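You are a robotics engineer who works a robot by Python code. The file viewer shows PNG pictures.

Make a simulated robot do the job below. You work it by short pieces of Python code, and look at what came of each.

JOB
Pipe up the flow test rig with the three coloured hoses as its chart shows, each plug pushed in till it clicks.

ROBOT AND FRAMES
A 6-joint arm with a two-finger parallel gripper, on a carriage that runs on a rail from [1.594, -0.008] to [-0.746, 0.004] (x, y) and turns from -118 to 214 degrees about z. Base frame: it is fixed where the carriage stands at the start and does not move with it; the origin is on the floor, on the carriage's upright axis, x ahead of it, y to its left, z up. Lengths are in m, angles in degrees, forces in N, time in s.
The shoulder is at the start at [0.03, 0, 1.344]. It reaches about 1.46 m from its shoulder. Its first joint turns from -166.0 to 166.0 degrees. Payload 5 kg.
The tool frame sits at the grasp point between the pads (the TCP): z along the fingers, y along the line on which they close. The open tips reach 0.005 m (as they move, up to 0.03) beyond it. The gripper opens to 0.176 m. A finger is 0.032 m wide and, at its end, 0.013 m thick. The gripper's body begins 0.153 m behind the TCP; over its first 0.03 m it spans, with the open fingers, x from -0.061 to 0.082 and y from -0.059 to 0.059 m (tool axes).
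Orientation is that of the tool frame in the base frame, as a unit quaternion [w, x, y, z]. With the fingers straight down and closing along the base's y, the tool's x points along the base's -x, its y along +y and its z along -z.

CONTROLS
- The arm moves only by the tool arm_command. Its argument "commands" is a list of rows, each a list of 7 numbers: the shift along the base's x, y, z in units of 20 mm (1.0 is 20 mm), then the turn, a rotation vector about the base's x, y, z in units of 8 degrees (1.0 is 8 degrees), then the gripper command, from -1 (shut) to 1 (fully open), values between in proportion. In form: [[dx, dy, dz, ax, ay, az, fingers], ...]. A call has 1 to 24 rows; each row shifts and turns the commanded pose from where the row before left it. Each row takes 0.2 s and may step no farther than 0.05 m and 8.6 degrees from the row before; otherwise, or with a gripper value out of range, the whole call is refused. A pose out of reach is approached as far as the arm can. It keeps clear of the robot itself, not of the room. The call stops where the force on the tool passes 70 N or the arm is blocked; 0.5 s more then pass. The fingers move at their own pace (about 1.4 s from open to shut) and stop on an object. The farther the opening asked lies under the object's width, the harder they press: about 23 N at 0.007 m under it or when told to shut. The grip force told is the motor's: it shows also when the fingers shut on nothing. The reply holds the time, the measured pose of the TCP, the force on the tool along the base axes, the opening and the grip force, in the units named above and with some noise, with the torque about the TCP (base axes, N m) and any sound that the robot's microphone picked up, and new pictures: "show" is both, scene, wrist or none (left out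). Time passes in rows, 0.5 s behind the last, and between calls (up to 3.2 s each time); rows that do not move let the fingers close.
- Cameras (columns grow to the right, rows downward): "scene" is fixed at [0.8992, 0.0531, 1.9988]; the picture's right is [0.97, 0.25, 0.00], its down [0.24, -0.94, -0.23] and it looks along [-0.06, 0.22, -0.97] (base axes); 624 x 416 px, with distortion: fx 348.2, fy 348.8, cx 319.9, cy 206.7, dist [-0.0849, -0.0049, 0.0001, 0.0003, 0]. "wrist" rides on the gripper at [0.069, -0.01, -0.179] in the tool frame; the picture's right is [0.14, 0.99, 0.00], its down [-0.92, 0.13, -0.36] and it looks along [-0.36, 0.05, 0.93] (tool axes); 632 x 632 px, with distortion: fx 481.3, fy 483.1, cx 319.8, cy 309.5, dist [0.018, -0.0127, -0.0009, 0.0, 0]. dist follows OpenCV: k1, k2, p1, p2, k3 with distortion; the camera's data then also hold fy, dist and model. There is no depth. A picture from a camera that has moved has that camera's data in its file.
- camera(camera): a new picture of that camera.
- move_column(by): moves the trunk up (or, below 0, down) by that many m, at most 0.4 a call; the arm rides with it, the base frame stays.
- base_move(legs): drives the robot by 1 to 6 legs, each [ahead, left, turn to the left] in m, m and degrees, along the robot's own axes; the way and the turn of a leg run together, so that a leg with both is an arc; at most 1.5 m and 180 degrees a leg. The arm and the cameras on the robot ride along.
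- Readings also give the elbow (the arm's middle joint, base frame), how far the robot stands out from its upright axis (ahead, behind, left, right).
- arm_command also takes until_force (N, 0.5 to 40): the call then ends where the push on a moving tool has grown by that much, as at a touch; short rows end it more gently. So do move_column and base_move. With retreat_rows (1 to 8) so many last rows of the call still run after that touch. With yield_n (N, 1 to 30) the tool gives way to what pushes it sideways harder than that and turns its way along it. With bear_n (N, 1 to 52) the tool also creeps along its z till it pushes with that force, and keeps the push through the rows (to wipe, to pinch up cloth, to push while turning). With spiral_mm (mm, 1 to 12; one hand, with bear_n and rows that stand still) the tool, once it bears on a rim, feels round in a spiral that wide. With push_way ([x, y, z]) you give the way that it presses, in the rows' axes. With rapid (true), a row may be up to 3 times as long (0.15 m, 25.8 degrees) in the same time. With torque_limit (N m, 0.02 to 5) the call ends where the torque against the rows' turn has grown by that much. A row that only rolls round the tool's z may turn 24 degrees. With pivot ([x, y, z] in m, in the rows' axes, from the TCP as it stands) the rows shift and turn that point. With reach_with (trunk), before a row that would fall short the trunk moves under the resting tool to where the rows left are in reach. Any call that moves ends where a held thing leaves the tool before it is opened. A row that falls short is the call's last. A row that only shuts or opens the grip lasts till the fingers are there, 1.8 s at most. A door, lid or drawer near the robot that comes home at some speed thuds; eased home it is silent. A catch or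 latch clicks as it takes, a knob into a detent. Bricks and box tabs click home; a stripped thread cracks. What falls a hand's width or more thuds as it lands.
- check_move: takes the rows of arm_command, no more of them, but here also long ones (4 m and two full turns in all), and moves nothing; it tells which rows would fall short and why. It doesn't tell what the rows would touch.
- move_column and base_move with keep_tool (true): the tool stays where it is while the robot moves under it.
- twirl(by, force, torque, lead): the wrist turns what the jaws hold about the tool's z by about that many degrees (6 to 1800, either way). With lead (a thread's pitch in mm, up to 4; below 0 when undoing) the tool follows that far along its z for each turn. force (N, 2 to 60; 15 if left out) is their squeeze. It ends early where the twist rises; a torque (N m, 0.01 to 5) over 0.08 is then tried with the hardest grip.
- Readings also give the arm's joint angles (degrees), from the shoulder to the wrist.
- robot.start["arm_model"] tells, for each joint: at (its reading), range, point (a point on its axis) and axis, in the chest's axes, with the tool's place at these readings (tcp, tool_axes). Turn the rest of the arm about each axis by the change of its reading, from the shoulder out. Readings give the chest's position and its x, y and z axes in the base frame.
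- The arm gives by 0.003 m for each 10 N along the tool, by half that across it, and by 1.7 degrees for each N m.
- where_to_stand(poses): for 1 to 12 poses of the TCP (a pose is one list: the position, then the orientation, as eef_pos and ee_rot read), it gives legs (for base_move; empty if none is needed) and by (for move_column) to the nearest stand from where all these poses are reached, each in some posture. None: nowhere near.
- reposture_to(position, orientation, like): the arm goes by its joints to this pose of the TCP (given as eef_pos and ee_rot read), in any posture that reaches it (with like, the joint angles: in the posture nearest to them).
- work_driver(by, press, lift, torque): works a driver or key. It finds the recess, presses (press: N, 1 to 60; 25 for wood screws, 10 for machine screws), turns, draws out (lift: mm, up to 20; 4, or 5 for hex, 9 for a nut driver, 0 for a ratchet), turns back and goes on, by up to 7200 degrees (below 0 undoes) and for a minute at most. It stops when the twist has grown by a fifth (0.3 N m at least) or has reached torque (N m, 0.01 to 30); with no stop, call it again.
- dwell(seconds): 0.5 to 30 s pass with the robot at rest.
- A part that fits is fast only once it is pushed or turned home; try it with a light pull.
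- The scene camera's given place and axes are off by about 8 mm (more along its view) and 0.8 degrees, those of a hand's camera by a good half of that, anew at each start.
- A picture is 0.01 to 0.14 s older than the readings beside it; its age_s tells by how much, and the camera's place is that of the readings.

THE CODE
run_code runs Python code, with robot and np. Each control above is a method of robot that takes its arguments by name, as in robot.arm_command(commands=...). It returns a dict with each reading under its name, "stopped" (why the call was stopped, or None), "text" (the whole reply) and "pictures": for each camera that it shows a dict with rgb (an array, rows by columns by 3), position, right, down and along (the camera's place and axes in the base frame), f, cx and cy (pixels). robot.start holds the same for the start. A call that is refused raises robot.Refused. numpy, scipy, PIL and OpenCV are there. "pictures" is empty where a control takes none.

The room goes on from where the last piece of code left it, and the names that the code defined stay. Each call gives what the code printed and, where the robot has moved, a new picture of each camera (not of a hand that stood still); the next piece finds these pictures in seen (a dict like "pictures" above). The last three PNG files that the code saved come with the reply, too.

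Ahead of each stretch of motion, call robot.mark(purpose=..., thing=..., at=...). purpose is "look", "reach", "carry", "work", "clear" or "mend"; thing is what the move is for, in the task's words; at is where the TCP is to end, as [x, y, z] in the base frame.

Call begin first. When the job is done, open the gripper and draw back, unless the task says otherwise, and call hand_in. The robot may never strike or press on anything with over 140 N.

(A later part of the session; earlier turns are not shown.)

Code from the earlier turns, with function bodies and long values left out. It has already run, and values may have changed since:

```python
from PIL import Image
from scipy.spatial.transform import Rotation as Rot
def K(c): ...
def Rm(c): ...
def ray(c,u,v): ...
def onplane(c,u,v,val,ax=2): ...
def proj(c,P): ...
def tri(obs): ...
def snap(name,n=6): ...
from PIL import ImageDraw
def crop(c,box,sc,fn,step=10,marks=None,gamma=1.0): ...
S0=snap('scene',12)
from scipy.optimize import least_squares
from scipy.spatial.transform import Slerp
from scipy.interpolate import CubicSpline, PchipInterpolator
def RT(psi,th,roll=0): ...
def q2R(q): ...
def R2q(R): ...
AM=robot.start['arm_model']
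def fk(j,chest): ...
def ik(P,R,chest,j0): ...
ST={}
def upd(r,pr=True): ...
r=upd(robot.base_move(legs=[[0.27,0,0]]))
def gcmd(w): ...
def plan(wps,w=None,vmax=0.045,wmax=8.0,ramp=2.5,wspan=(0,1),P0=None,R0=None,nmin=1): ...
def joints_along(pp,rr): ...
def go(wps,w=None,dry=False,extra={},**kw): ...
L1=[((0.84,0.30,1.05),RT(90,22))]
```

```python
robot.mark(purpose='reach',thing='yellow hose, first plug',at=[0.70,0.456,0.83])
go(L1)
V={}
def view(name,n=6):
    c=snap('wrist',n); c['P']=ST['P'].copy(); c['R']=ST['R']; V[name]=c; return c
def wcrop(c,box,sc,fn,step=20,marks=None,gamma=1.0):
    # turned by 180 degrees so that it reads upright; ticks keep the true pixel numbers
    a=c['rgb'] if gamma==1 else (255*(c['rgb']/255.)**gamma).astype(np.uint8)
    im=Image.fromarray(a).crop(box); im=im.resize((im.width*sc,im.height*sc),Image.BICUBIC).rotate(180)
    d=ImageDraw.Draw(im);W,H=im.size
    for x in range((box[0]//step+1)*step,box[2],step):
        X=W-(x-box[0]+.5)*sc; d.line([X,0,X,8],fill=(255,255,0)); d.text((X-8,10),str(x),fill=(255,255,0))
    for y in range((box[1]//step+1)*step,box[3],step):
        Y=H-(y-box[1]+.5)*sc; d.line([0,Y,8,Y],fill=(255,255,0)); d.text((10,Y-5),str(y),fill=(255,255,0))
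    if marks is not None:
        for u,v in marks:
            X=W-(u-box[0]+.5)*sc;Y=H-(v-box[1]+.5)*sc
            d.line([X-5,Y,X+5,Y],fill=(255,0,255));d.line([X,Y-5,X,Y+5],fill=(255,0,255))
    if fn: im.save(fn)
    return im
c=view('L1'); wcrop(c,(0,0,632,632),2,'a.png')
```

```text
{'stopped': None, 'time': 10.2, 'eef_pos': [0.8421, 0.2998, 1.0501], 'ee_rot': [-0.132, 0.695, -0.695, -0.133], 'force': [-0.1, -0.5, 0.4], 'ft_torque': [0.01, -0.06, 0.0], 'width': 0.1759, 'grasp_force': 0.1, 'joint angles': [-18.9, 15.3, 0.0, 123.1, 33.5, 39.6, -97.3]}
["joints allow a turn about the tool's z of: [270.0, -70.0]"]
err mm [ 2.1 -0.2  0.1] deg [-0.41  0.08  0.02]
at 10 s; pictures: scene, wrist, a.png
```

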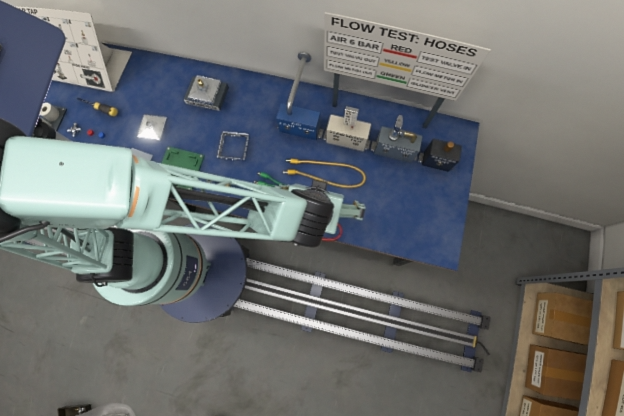

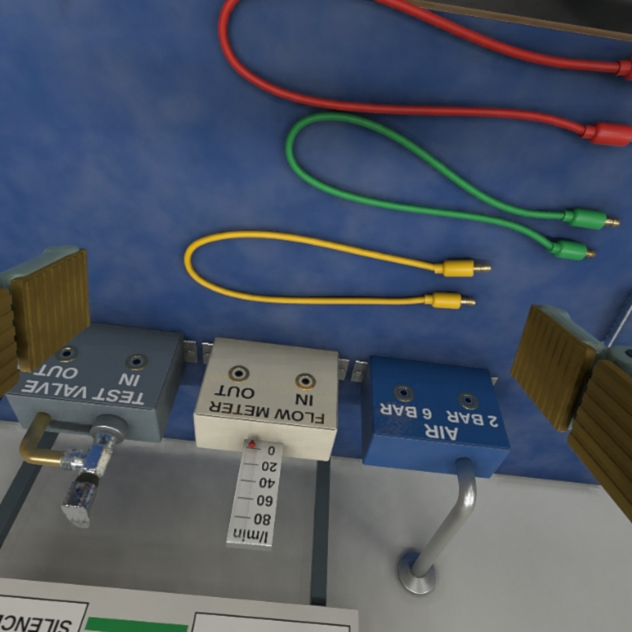

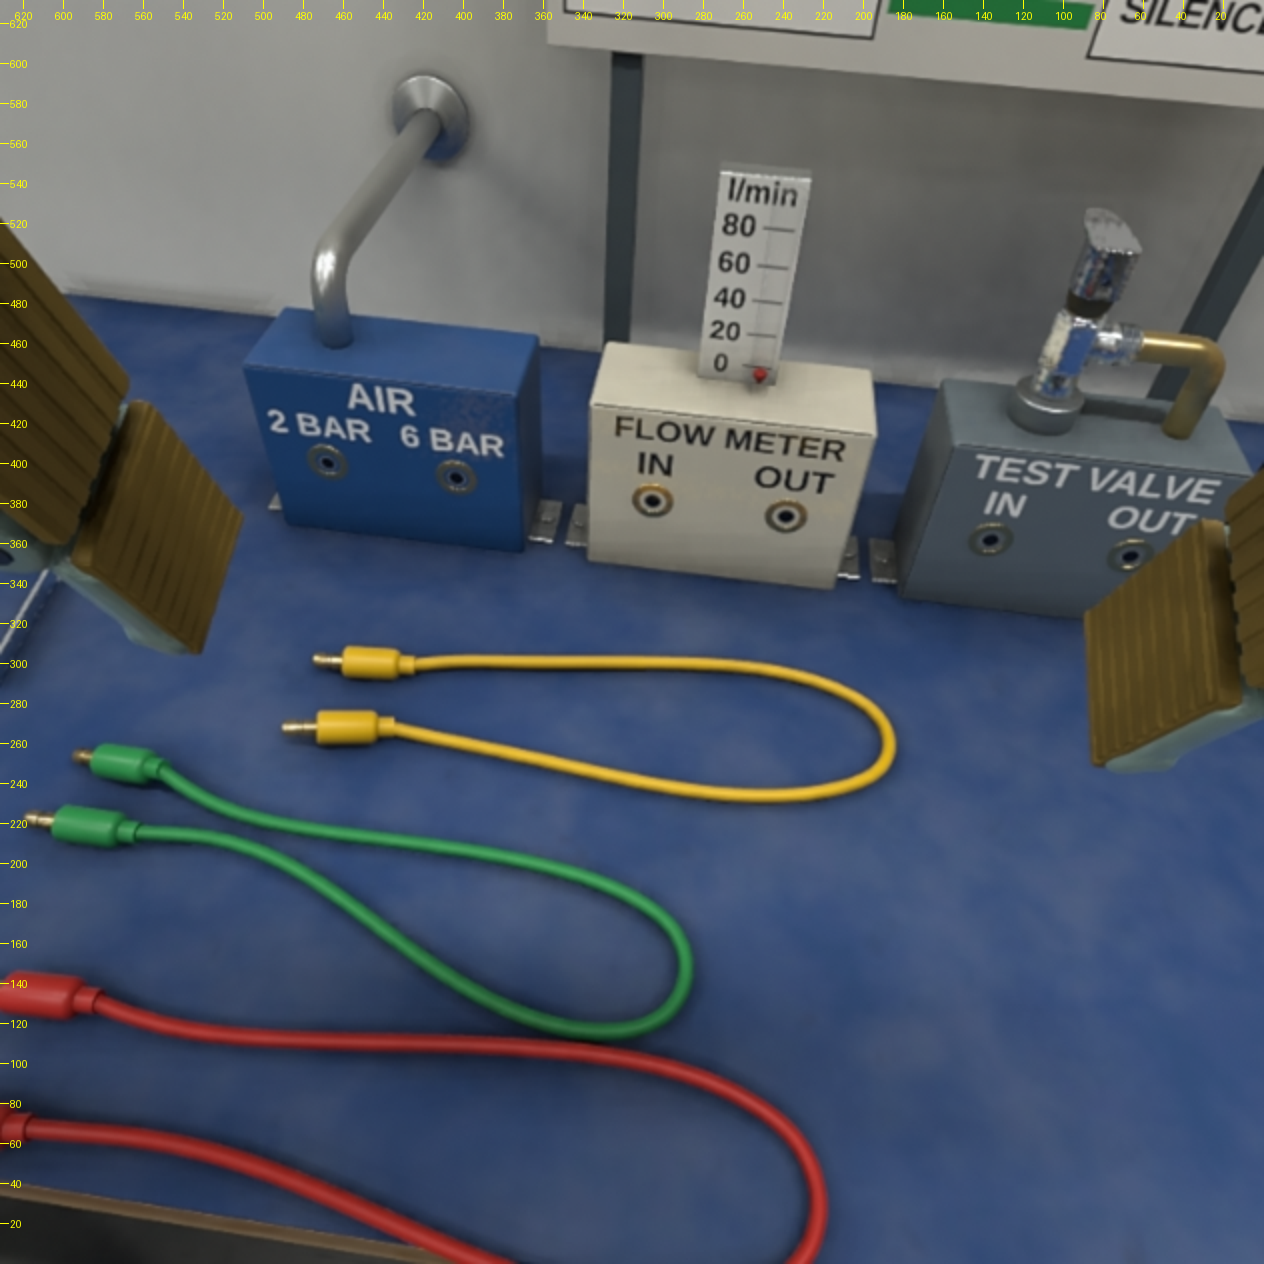

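```python
c=V['L1']
wcrop(c,(410,240,630,320),7,'a.png',step=10)
wcrop(c,(190,330,510,450),5,'b.png',step=10)
wcrop(c,(30,310,270,420),6,'c.png',step=10)
print([np.round(robot.camera(camera='wrist')['pictures']['wrist']['position'],4) for i in range(4)])
print(c['position'],c['R'].inv().apply(c['position']-c['P']))
```

```text
[array([0.8505, 0.1694, 1.1896]), array([0.8505, 0.1694, 1.1896]), array([0.8505, 0.1694, 1.1896]), array([0.8505, 0.1694, 1.1896])]
[0.8505 0.1694 1.1896] [ 0.06992594 -0.0081718  -0.17770356]
at 10 s; pictures: a.png, b.png, c.png
```

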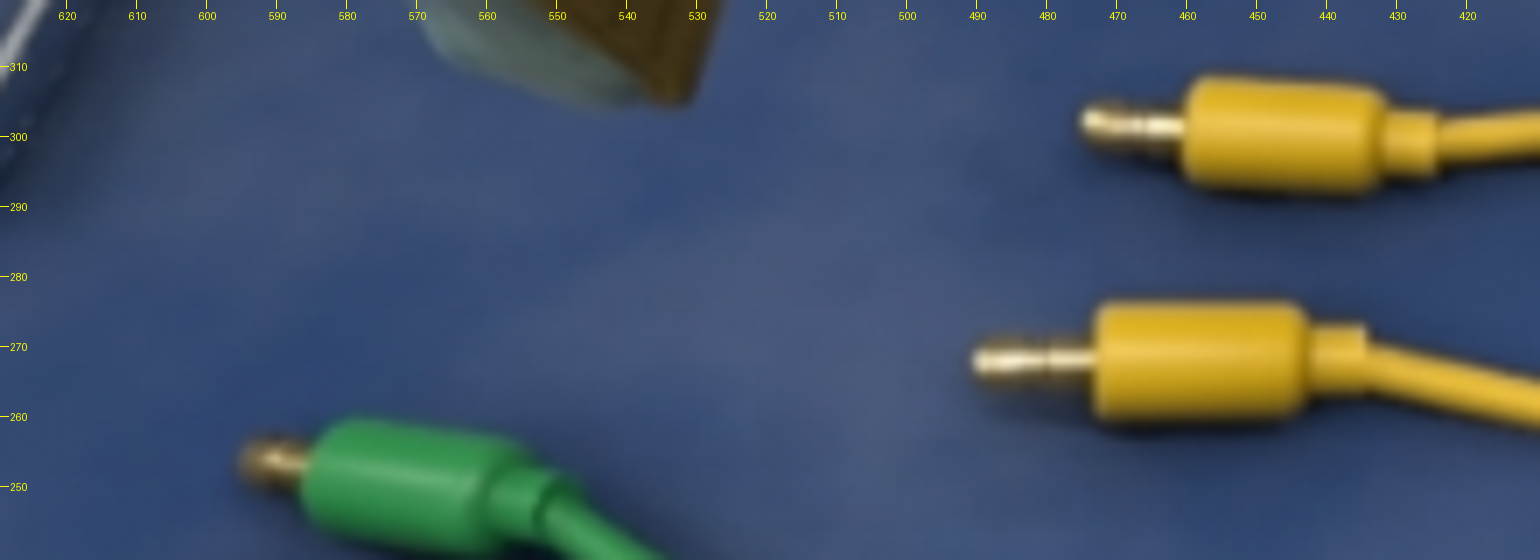

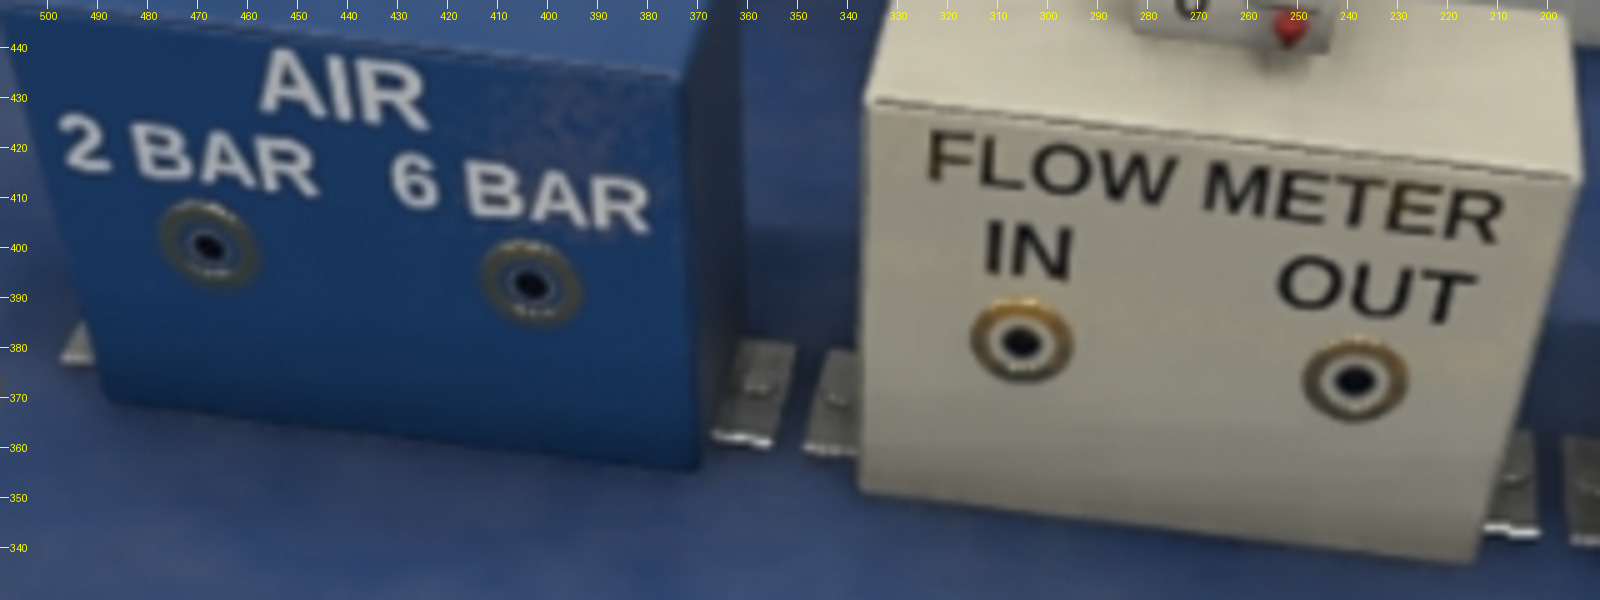

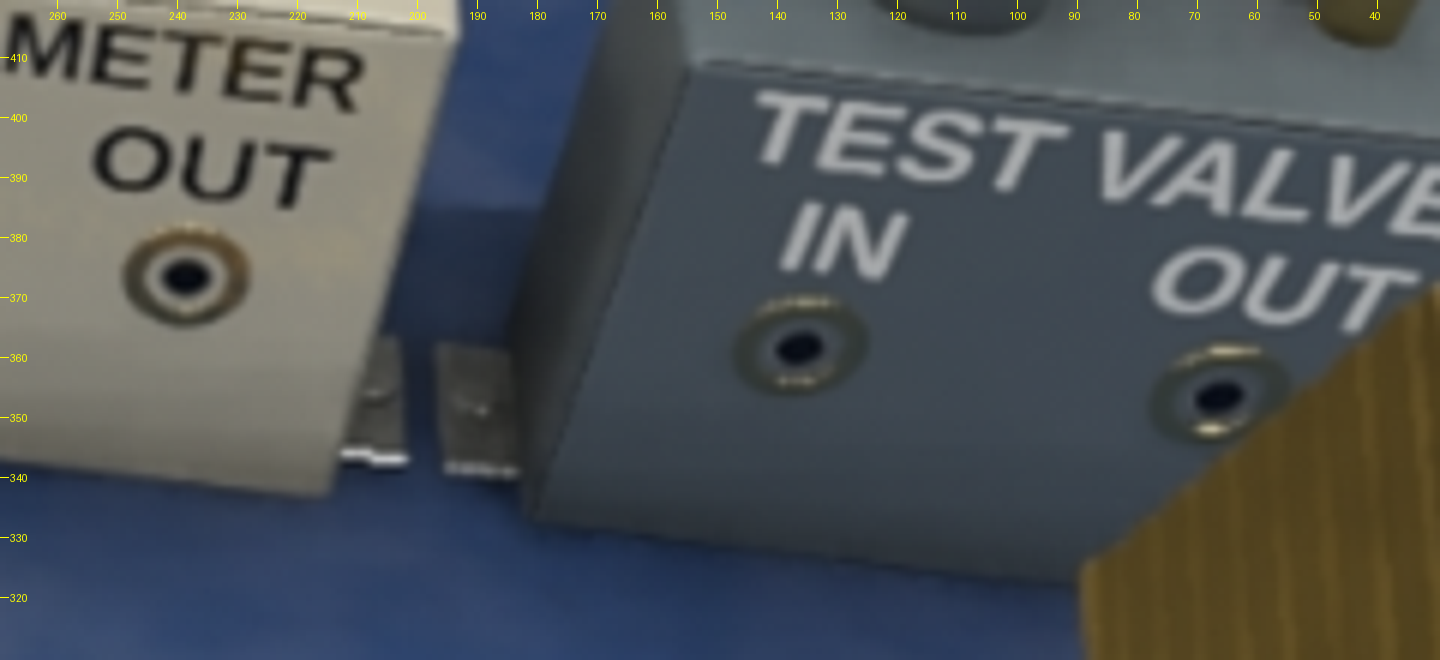

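```python
c=V['L1']
def dark(c,u,v,r=5):
    g=c['rgb'].astype(float).max(2); u0,v0=int(round(u)),int(round(v))
    p=g[v0-r:v0+r+1,u0-r:u0+r+1]; lo=p.min(); hi=np.percentile(p,70)
    w=np.clip((lo+.7*(hi-lo)-p)/(.5*(hi-lo)),0,1)
    import scipy.ndimage as ni
    lab,n=ni.label(w>0); k=lab[np.unravel_index(np.argmin(ni.uniform_filter(p,2)),p.shape)]; w=w*(lab==k)
    yy,xx=np.mgrid[v0-r:v0+r+1,u0-r:u0+r+1]; return (float((w*xx).sum()/w.sum()),float((w*yy).sum()/w.sum()))
O={}
O['L1']={k:dark(c,*p) for k,p in dict(a=(468,400),b=(403.5,392.7),c=(305.2,381),d=(238.5,373.3),e=(136.4,361.5),f=(66.3,353.5)).items()}
print(O['L1'])
sc=dict(a=(287,127),b=(306.5,131.7),c=(335.5,139),d=(355,143.7),e=(385,150),f=(405,154.7))
for k in sc: 
    P,e=tri([(c,*O['L1'][k]),(S0,*sc[k])]);print(k,np.round(P,4),e)
for n,p,q in [('y1',(446.5,300.3),(293.6,160.6)),('y2',(458,268),(291.2,171.5)),('g1',(571,250.3),(263,175)),('wl',(337.5,351),(326,142.5)),('wr',(214.5,336.7),(363,151))]:
    P,e=tri([(c,*p),(S0,*q)]);print(n,np.round(P,4),e)
```

```text
{'a': (467.5618600682595, 399.9014505119454), 'b': (403.2781278127813, 392.4014401440144), 'c': (305.16386969397837, 380.8240649336405), 'd': (238.44804608086739, 373.17686921165574), 'e': (136.12866629773103, 361.3187603763143), 'f': (66.25939128050453, 353.1493007951741)}
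a [0.6552 0.5552 0.8783] [array([ 4.5, -0.6]), array([ 1.3, -0.3])]
b [0.7259 0.5517 0.8826] [array([ 3.2, -0.1]), array([ 0.9, -0. ])]
c [0.8287 0.5471 0.8875] [array([1.4, 0.3]), array([0.4, 0.1])]
d [0.8963 0.5467 0.8883] [array([0., 0.]), array([ 0., -0.])]
e [1.     0.5536 0.8827] [array([-1.6, -0.8]), array([-0.4, -0.3])]
f [1.0701 0.5564 0.8802] [array([-2.6, -1.5]), array([-0.5, -0.6])]
y1 [0.7063 0.4505 0.8488] [array([ 5.1, -1. ]), array([ 1.3, -0.3])]
y2 [0.7098 0.4088 0.8533] [array([ 5.8, -1.6]), array([ 1.4, -0.4])]
g1 [0.6163 0.3796 0.8408] [array([ 9.4, -5.3]), array([ 1.9, -1.3])]
wl [0.7969 0.5449 0.8443] [array([1.8, 0.2]), array([0.5, 0.1])]
wr [0.9295 0.5465 0.8444] [array([-0.5, -0.2]), array([-0.1, -0.1])]
at 10 s; pictures: none, as the robot has not moved
```

```python
L2=[((0.735,0.435,0.96),RT(165,14))]
go(L2,w=0.034,dry=True)
go(L2,w=0.034,wspan=(0,.6))
c=view('L2'); wcrop(c,(0,0,632,632),2,'a.png')
```

```text
12 rows; jmin [ -40.   15.    0.  116.   16.   40. -137.] jmax [-19.  26.   0. 123.  33.  47. -97.] step [3. 2. 0. 1. 3. 2. 5.]
every row is in reach
{'stopped': None, 'time': 13.0, 'eef_pos': [0.7328, 0.4357, 0.9593], 'ee_rot': [-0.016, 0.984, -0.129, -0.126], 'force': [1.0, 0.0, -0.8], 'ft_torque': [0.07, 0.02, -0.01], 'width': 0.0335, 'grasp_force': 0.0, 'joint angles': [-40.1, 26.5, 0.0, 116.0, 16.0, 47.3, -137.3]}
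["joints allow a turn about the tool's z of: [310.0, -30.0]"]
err mm [-2.2  0.7 -0.7] deg [0.09 0.58 0.07]
at 13 s; pictures: scene, wrist, a.png
```

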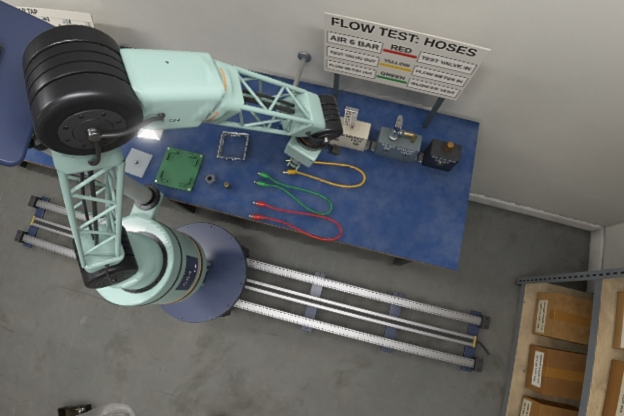

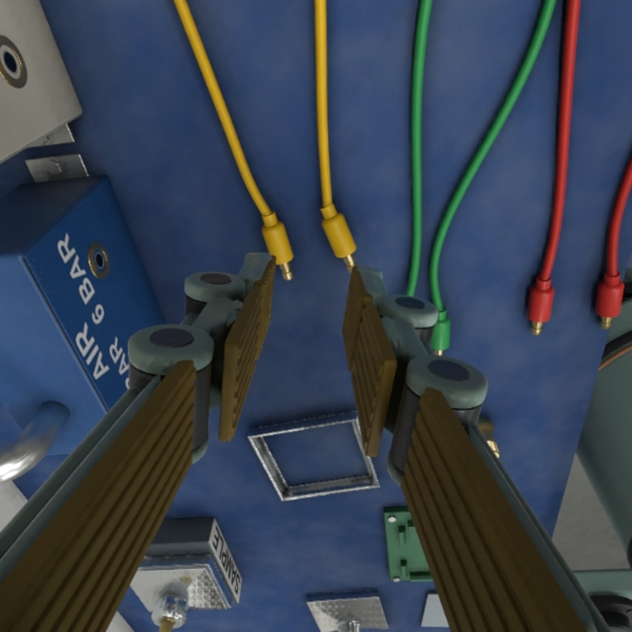

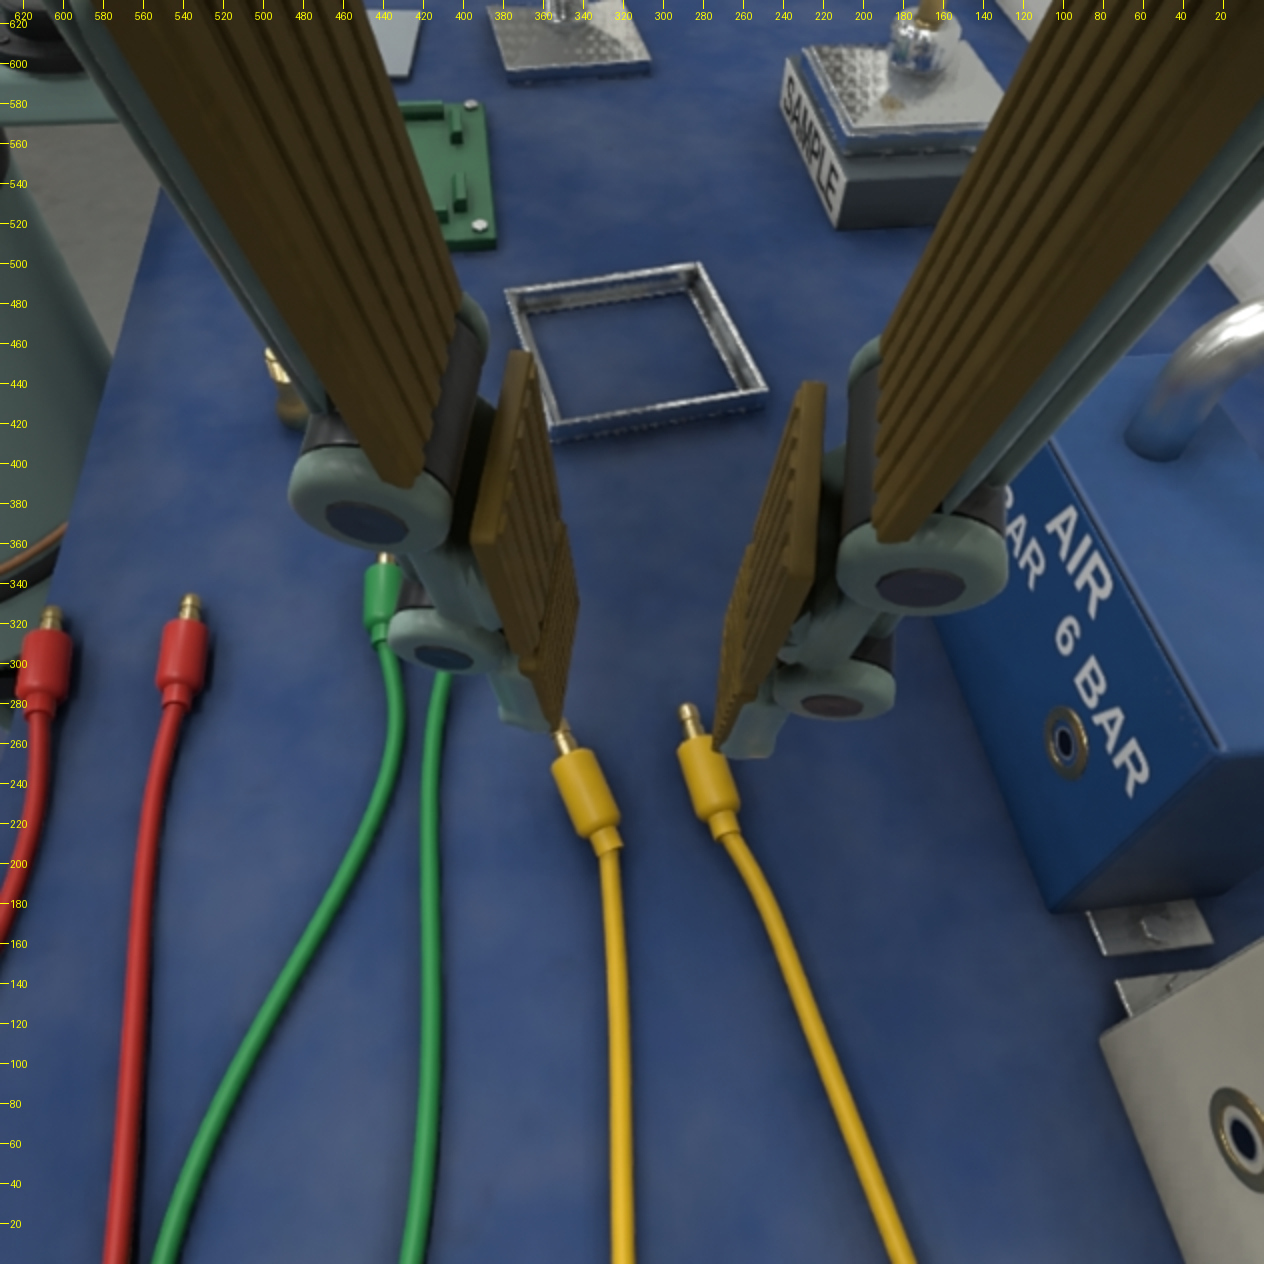

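```python
W=robot.start['pictures']['wrist']
def orth(M):
    u,_,vt=np.linalg.svd(M);return u@vt
p0,R0_,_=fk(AM['at'],np.array(robot.start['chest position']))
Rs=Rot.from_matrix(orth(np.array(AM['tool_axes']).T))
TC_R=Rs.inv()*Rot.from_matrix(orth(Rm(W))); TC_p=Rs.inv().apply(np.array(W['position'])-np.array(robot.start['eef_pos']))
print(TC_p,TC_R.as_matrix().T)
def toolpose(c):
    R=Rot.from_matrix(orth(Rm(c)))*TC_R.inv(); return np.array(c['position'])-R.apply(TC_p),R
for k,t in (('L1',L1),('L2',L2)):
    P,R=toolpose(V[k]);print(k,P,V[k]['P'],np.degrees((R*t[0][1].inv()).as_rotvec()))
c=V['L2']
wcrop(c,(230,190,400,350),8,'a.png',step=10,gamma=.7)
wcrop(c,(410,260,632,370),6,'b.png',step=10,gamma=.8)
wcrop(c,(0,20,140,300),5,'c.png',step=10,gamma=.8)
```

```text
[ 0.06739623 -0.00971872 -0.17930807] [[ 1.37155011e-01  9.90549533e-01  3.54179486e-04]
 [-9.22803185e-01  1.27904555e-01 -3.63420840e-01]
 [-3.60031644e-01  4.95181514e-02  9.31625015e-01]]
L1 [0.83998115 0.29817456 1.04784473] [0.8421 0.2998 1.0501] [-0.34387007  0.13999737  0.20160412]
L2 [0.73308018 0.43396266 0.95825765] [0.7328 0.4357 0.9593] [0.00145227 0.38906802 0.21521785]
at 13 s; pictures: a.png, b.png, c.png
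```

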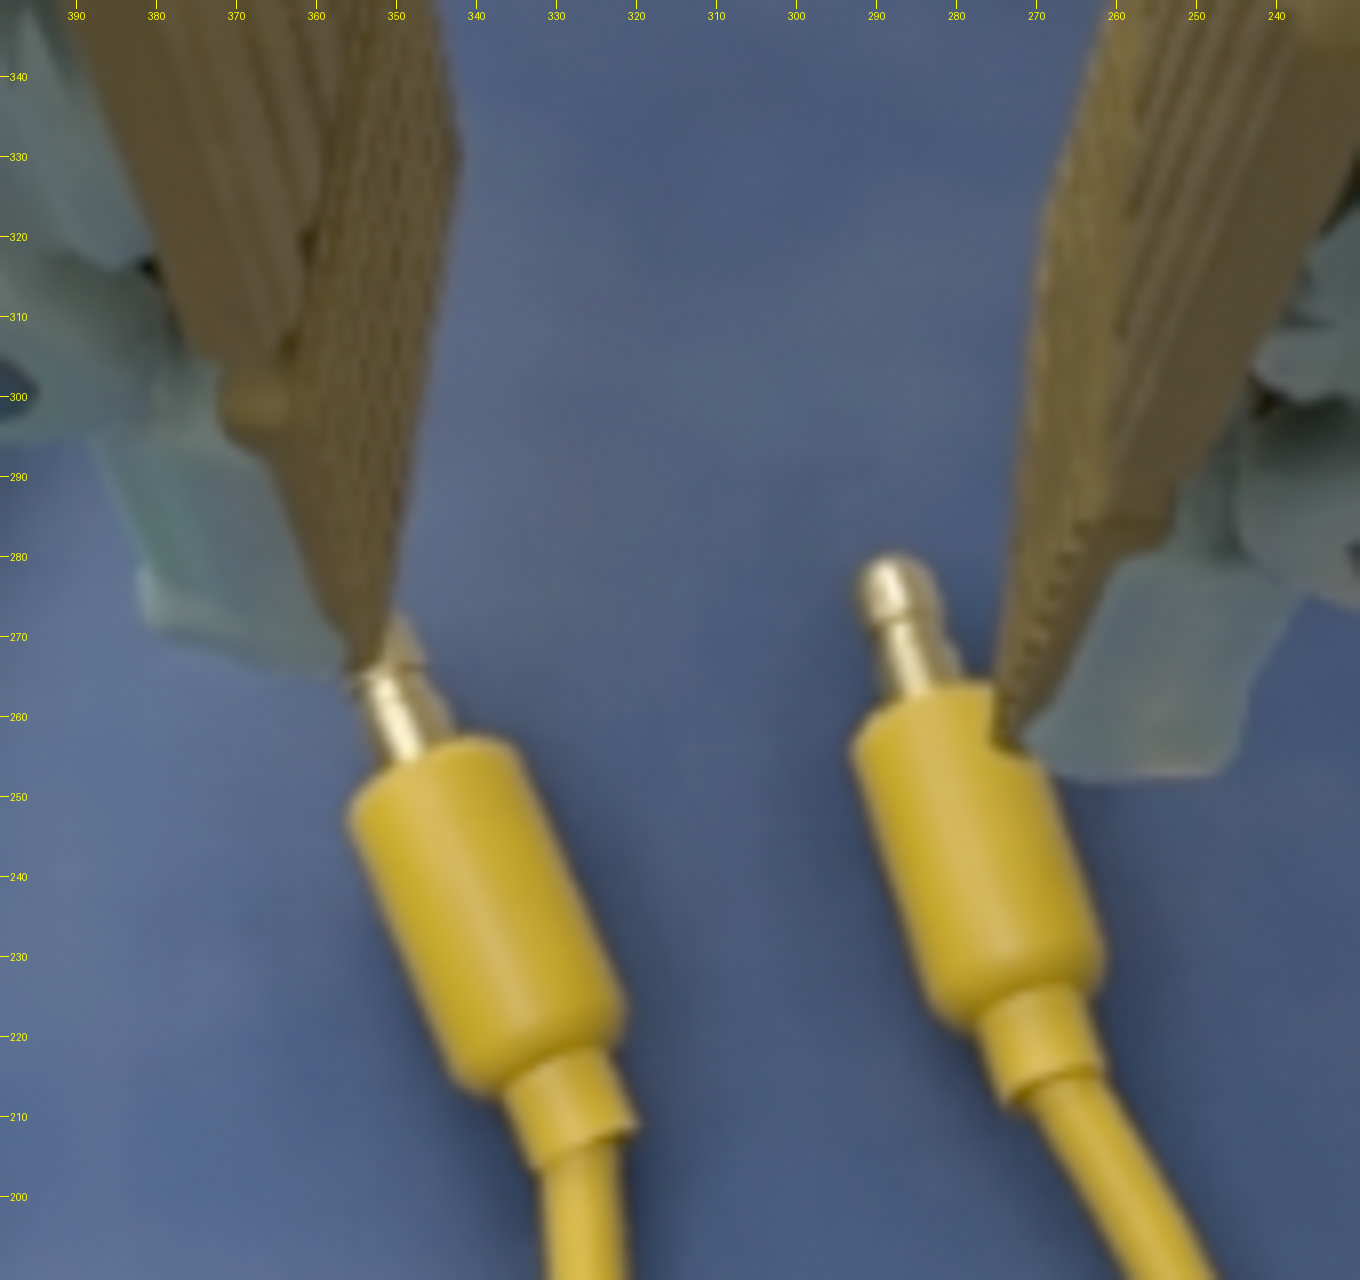

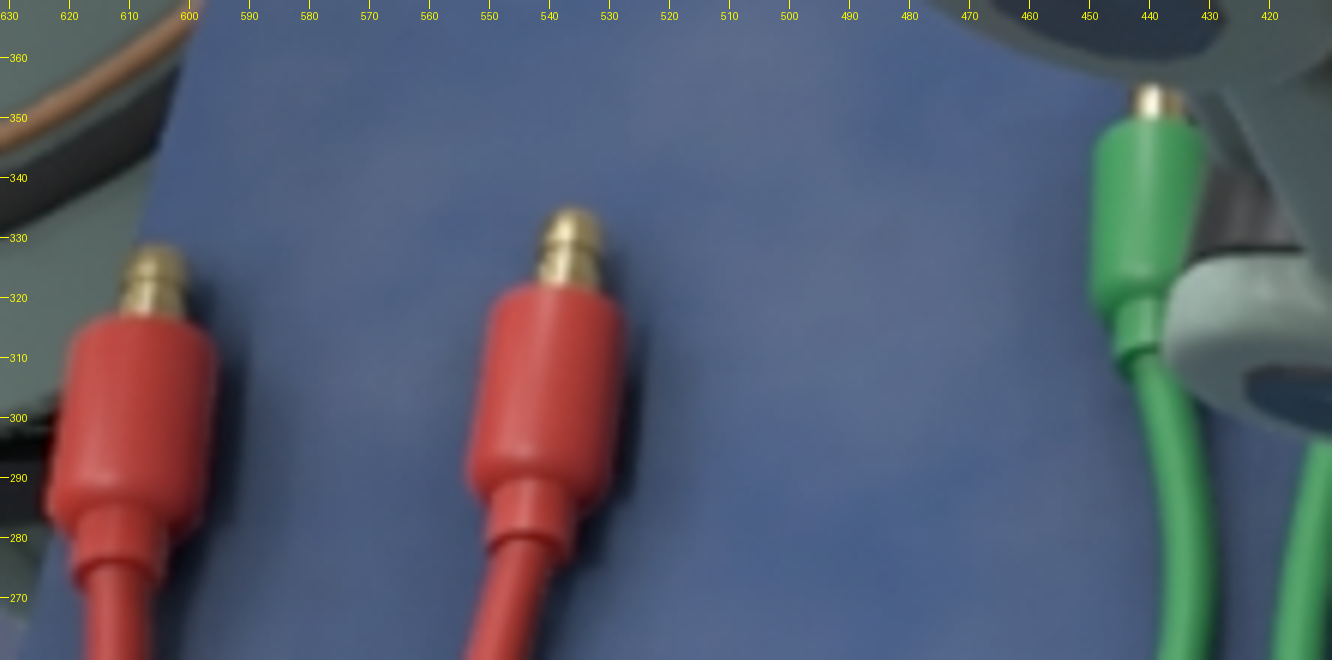

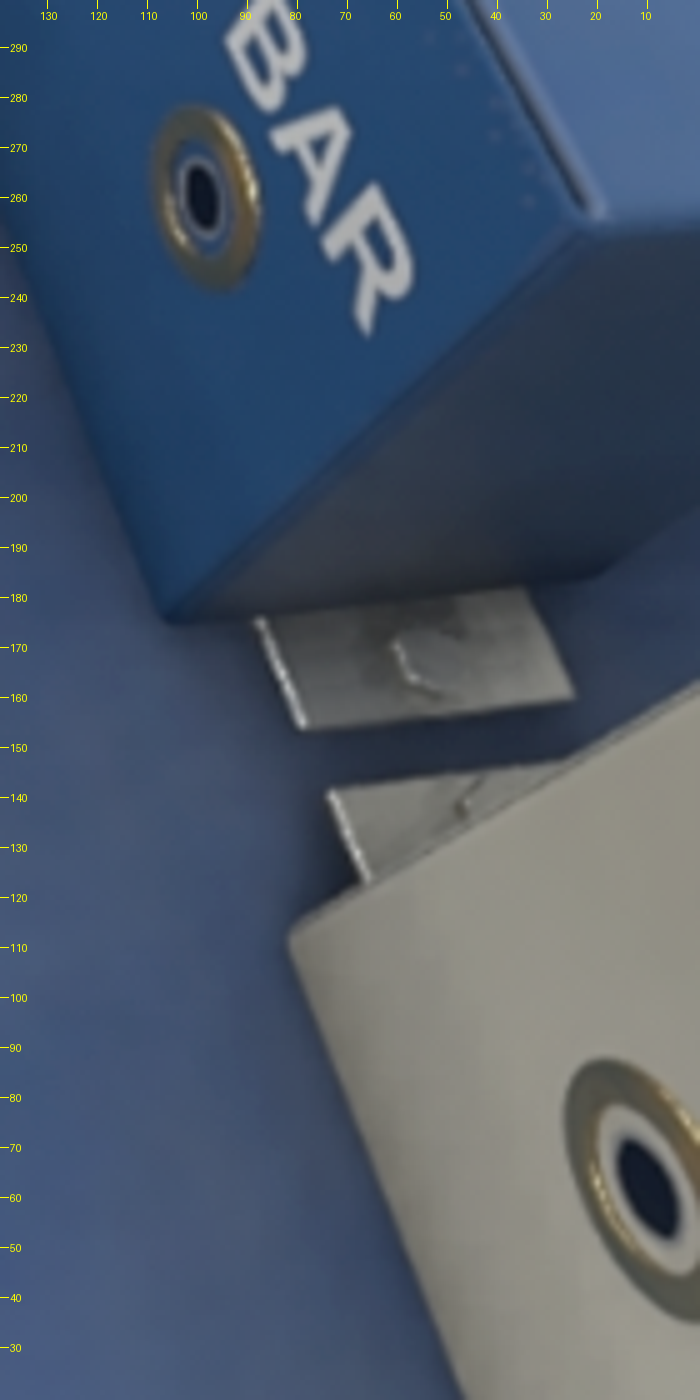

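```python
TC_p=np.array([0.069,-0.01,-0.179])
c=V['L2']
O['L2']=dict(b=dark(c,98.8,260,9),c=dark(c,10,61.5,9),br=(106,175.3),wl=(82,112),btr=(19.5,256.5),y1=(277.3,242.5),y2=(338.7,235),y1t=(288.3,278.5),g2=(440.5,332))
O['L1'].update(br=(369.5,355.5),wl=(337.5,351),btr=(373.5,434.5),y1=(446.5,300.3),y2=(458,268),y1t=(474.5,302),g2=(588,219),wr=(214.5,336.7))
print(O['L2'])
for k in O['L2']:
    P,e=tri([(V[n],*O[n][k]) for n in ('L1','L2')]);print(k,np.round(P,4),e)
CT=dict(c); CT['position']=TC_p; M=TC_R.as_matrix(); CT['right'],CT['down'],CT['along']=M[:,0],M[:,1],M[:,2]
for z in (0.0,0.01,0.02,0.03):
    print(z,[np.round(onplane(CT,u,v,z)*1000,1) for u,v in [(274.5,257),(268.5,325),(353,266),(342,330)]])
print('open');
for z in (0.0,0.005,0.01):
    print(z,[np.round(onplane(CT,u,v,z)*1000,1) for u,v in [(86,250),(90,323),(531,305),(511,374)]])
```

```text
{'b': (98.97871813907447, 259.89049740163324), 'c': (9.847426690604427, 61.82238180730103), 'br': (106, 175.3), 'wl': (82, 112), 'btr': (19.5, 256.5), 'y1': (277.3, 242.5), 'y2': (338.7, 235), 'y1t': (288.3, 278.5), 'g2': (440.5, 332)}
b [0.7214 0.5689 0.8713] [array([2.3, 1.7]), array([ 0.2, -5. ])]
c [0.8258 0.5731 0.8669] [array([2.7, 0.6]), array([-2.7, -6.9])]
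br [0.755  0.5723 0.8214] [array([2.8, 1.4]), array([-0.7, -5.7])]
wl [0.792  0.5738 0.8185] [array([2.5, 0.8]), array([-1.3, -5.5])]
btr [0.7555 0.5685 0.9275] [array([2.5, 2. ]), array([ 0.2, -6.8])]
y1 [0.699  0.4715 0.8275] [array([2.3, 1.4]), array([ 0.1, -3.8])]
y2 [0.7011 0.4301 0.8288] [array([2.8, 1.5]), array([ 0.2, -4.4])]
y1t [0.6717 0.4683 0.8288] [array([2.5, 1.7]), array([ 0.3, -4.2])]
g2 [0.6118 0.3627 0.8279] [array([2.2, 1.4]), array([ 0.2, -2.7])]
0.0 [array([ 18.7, -20.6,   0. ]), array([ -9.7, -20.1,   0. ]), array([19.3,  9.7,  0. ]), array([-7.8,  9.7,  0. ])]
0.01 [array([ 15.9, -21.2,  10. ]), array([-14.1, -20.7,  10. ]), array([16.6, 10.8, 10. ]), array([-12. ,  10.8,  10. ])]
0.02 [array([ 13.1, -21.8,  20. ]), array([-18.5, -21.2,  20. ]), array([13.8, 11.9, 20. ]), array([-16.3,  11.9,  20. ])]
0.03 [array([ 10.3, -22.4,  30. ]), array([-22.8, -21.8,  30. ]), array([11., 13., 30.]), array([-20.6,  13. ,  30. ])]
open
0.0 [array([ 11.5, -91.7,   0. ]), array([-18.7, -91.3,   0. ]), array([13.2, 82.2, -0. ]), array([-17.9,  83. ,   0. ])]
0.005 [array([  9.9, -94. ,   5. ]), array([-21.1, -93.5,   5. ]), array([11.6, 84.8,  5. ]), array([-20.3,  85.6,   5. ])]
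0.01 [array([  8.3, -96.3,  10. ]), array([-23.6, -95.8,  10. ]), array([10.1, 87.4, 10. ]), array([-22.7,  88.2,  10. ])]
at 13 s; pictures: none, as the robot has not moved
```

```python
FING=[(0.0335,[(274.5,257),(268.5,325),(353,266),(342,330)]),(0.1759,[(86,250),(90,323),(531,305),(511,374)])]
KK=K(W);DD=np.array(W['dist'],float)
def pj(Rc,pc,P):
    q=(np.atleast_2d(P)-pc)@Rc; x=q[:,0]/q[:,2];y=q[:,1]/q[:,2];r2=x*x+y*y
    k=1+DD[0]*r2+DD[1]*r2*r2
    xd=x*k+2*DD[2]*x*y+DD[3]*(r2+2*x*x); yd=y*k+DD[2]*(r2+2*y*y)+2*DD[3]*x*y
    return np.c_[KK[0,0]*xd+KK[0,2],KK[1,1]*yd+KK[1,2]]
MOUNT=np.zeros(6); PT={}; DV={}
def mount(m): return (Rot.from_rotvec(m[3:])*TC_R), TC_p+m[:3]
def camof(name,m=None,dv=None):
    m=MOUNT if m is None else m; dv=DV.get(name,np.zeros(6)) if dv is None else dv
    P,R=toolpose(V[name]); P=P+dv[:3]; R=Rot.from_rotvec(dv[3:])*R
    Rc,pc=mount(m); return (R*Rc).as_matrix(),P+R.apply(pc)
def cal(name):
    Rc,pc=camof(name); c=dict(V[name]); c['position']=pc; c['right'],c['down'],c['along']=Rc.T; return c
def caltool():
    Rc,pc=mount(MOUNT); c=dict(W); c['position']=pc; c['right'],c['down'],c['along']=Rc.as_matrix().T; return c
SIG={}
def BA(pr=True):
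    global MOUNT
    names=[n for n in O if O[n]]; pts=sorted({k for n in names for k in O[n] if sum(k in O[m] for m in names)>1})
    X0=[tri([(cal(n),*O[n][k]) for n in names if k in O[n]])[0] for k in pts]
    nv=len(names);nf=len(FING)
    x0=np.r_[MOUNT,np.concatenate([DV.get(n,np.zeros(6)) for n in names]),np.ravel(X0),[0.02 if w<.1 else .005 for w,_ in FING],0.0158,0]
    def un(x):
        return x[:6],x[6:6+6*nv].reshape(-1,6),x[6+6*nv:6+6*nv+3*len(pts)].reshape(-1,3),x[-2-nf:-2],x[-2],x[-1]
    def f(x,rep=False):
        m,dv,X,zf,hw,dw=un(x); res=[m[:3]/.004,m[3:]/np.radians(.45),dv[:,:3].ravel()/.0005,dv[:,3:].ravel()/np.radians(.08),[(hw-.016)/.0007,dw/.001]]
        for i,n in enumerate(names):
            ks=[k for k in pts if k in O[n]]
            if not ks: continue
            Rc,pc=camof(n,m,dv[i]); e=pj(Rc,pc,X[[pts.index(k) for k in ks]])-np.array([O[n][k] for k in ks])
            res.append((e/np.array([[.35 if len(k)==1 else .9] for k in ks])).ravel())
            if rep: print(n,{k:np.round(v,1).tolist() for k,v in zip(ks,e)})
        Rc,pc=mount(m)
        for (w,uv),z in zip(FING,zf):
            h=w/2+dw; e=pj(Rc.as_matrix(),pc,np.array([[hw,-h,z],[-hw,-h,z],[hw,h,z],[-hw,h,z]]))-np.array(uv); res.append(e.ravel()/(1.5 if w<.1 else 3))
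            if rep: print('fing',w,round(z,4),np.round(e,1).tolist())
        return np.concatenate(res)
    s=least_squares(f,x0,x_scale=.001); m,dv,X,zf,hw,dw=un(s.x)
    MOUNT=m.copy()
    for i,n in enumerate(names): DV[n]=dv[i].copy()
    for k,p in zip(pts,X): PT[k]=p.copy()
    if pr:
        f(s.x,True); sd=np.sqrt(np.diag(np.linalg.inv(s.jac.T@s.jac)))
        print('mount mm',np.round(m[:3]*1e3,1),'deg',np.round(np.degrees(m[3:]),2),'sd',np.round(sd[:3]*1e3,1),np.round(np.degrees(sd[3:6]),2),'hw',hw,dw)
        for i,k in enumerate(pts): print(k,np.round(PT[k],4),np.round(sd[6+6*nv+3*i:9+6*nv+3*i]*1e3,1))
BA()
```

```text
L1 {'b': [-0.0, -0.0], 'br': [0.6, 0.3], 'btr': [0.2, 0.1], 'c': [-0.1, -0.0], 'g2': [-0.4, -0.3], 'wl': [0.0, 0.0], 'y1': [-0.3, -0.2], 'y1t': [0.2, 0.2], 'y2': [0.1, 0.1]}
L2 {'b': [-0.0, 0.0], 'br': [-0.0, -0.3], 'btr': [0.0, -0.1], 'c': [0.0, 0.0], 'g2': [-0.0, 0.5], 'wl': [-0.0, -0.0], 'y1': [-0.0, 0.3], 'y1t': [0.0, -0.2], 'y2': [0.0, -0.1]}
fing 0.0335 0.0252 [[1.0, -0.3], [0.3, -1.9], [-0.2, 0.6], [0.2, 2.0]]
fing 0.1759 0.0031 [[-0.6, -2.0], [-1.0, 0.3], [0.8, -0.4], [-0.8, -0.5]]
mount mm [4.2 4.8 1.2] deg [-0.05 -0.18  0.36] sd [1.1 1.  3.4] [0.21 0.23 0.28] hw 0.01574974157340969 0.000248114230286879
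b [0.7211 0.5643 0.8706] [1.6 1.9 3.9]
br [0.7551 0.5653 0.8237] [1.7 2.6 5. ]
btr [0.7548 0.5649 0.9255] [1.8 2.8 4.1]
c [0.8257 0.5632 0.8713] [1.3 2.4 4.3]
g2 [0.612  0.3587 0.8296] [1.5 1.  3.6]
wl [0.7922 0.5652 0.8225] [1.5 2.7 5.1]
y1 [0.699  0.4664 0.8287] [1.5 1.2 3.9]
y1t [0.6715 0.4636 0.8297] [1.6 1.2 3.9]
y2 [0.7009 0.4252 0.8303] [1.3 0.9 3.7]
at 13 s; pictures: none, as the robot has not moved
```

```python
TH=10
def grasp_pose(C,psi,back=0.006,s=0.0212,th=TH):
    R=RT(psi,th); t=np.array([np.cos(np.radians(psi)),np.sin(np.radians(psi)),0])
    return np.array(C)-back*t-s*R.apply([0,0,1]),R
def sync():
    c=robot.camera(camera='wrist')['pictures']['wrist']; ST['P'],ST['R']=toolpose(c); return ST['P']
def view(name,n=6):
    c=snap('wrist',n); V[name]=c; O.setdefault(name,{}); ST['P'],ST['R']=toolpose(c); return c
sync()
G,RG=grasp_pose(PT['y1'],186)
robot.mark(purpose='reach',thing='yellow hose, first plug',at=G.tolist())
go([(G+[0,0,0.028],RG)],w=0.030,vmax=.03)
c=view('L3'); print(ST['P']-(G+[0,0,0.028]))
cc=cal('L3'); ks=list(PT); mk=proj(cc,[PT[k] for k in ks]); print(dict(zip(ks,np.round(mk,1).tolist())))
wcrop(c,(200,190,450,400),6,'a.png',step=10,gamma=.7,marks=mk)
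```

```text
{'stopped': None, 'time': 15.0, 'eef_pos': [0.7102, 0.4699, 0.8774], 'ee_rot': [0.001, 0.995, 0.052, -0.089], 'force': [0.6, -0.4, -0.6], 'ft_torque': [-0.01, 0.03, -0.02], 'width': 0.0297, 'grasp_force': 0.1, 'joint angles': [-46.4, 32.5, 0.0, 117.5, 11.1, 38.1, -149.1]}
["joints allow a turn about the tool's z of: [320.0, -20.0]"]
err mm [ 1.5  2.5 -0.2] deg [ 0.39  0.24 -0.05]
[ 0.0026634   0.00155453 -0.00023808]
{'b': [70.8, 232.6], 'br': [117.2, 116.7], 'btr': [-40.8, 194.6], 'c': [60.5, -121.8], 'g2': [452.4, 446.6], 'wl': [119.9, 17.0], 'y1': [313.1, 285.8], 'y1t': [306.4, 332.5], 'y2': [393.6, 302.2]}
at 15 s; pictures: scene, wrist, a.png
```

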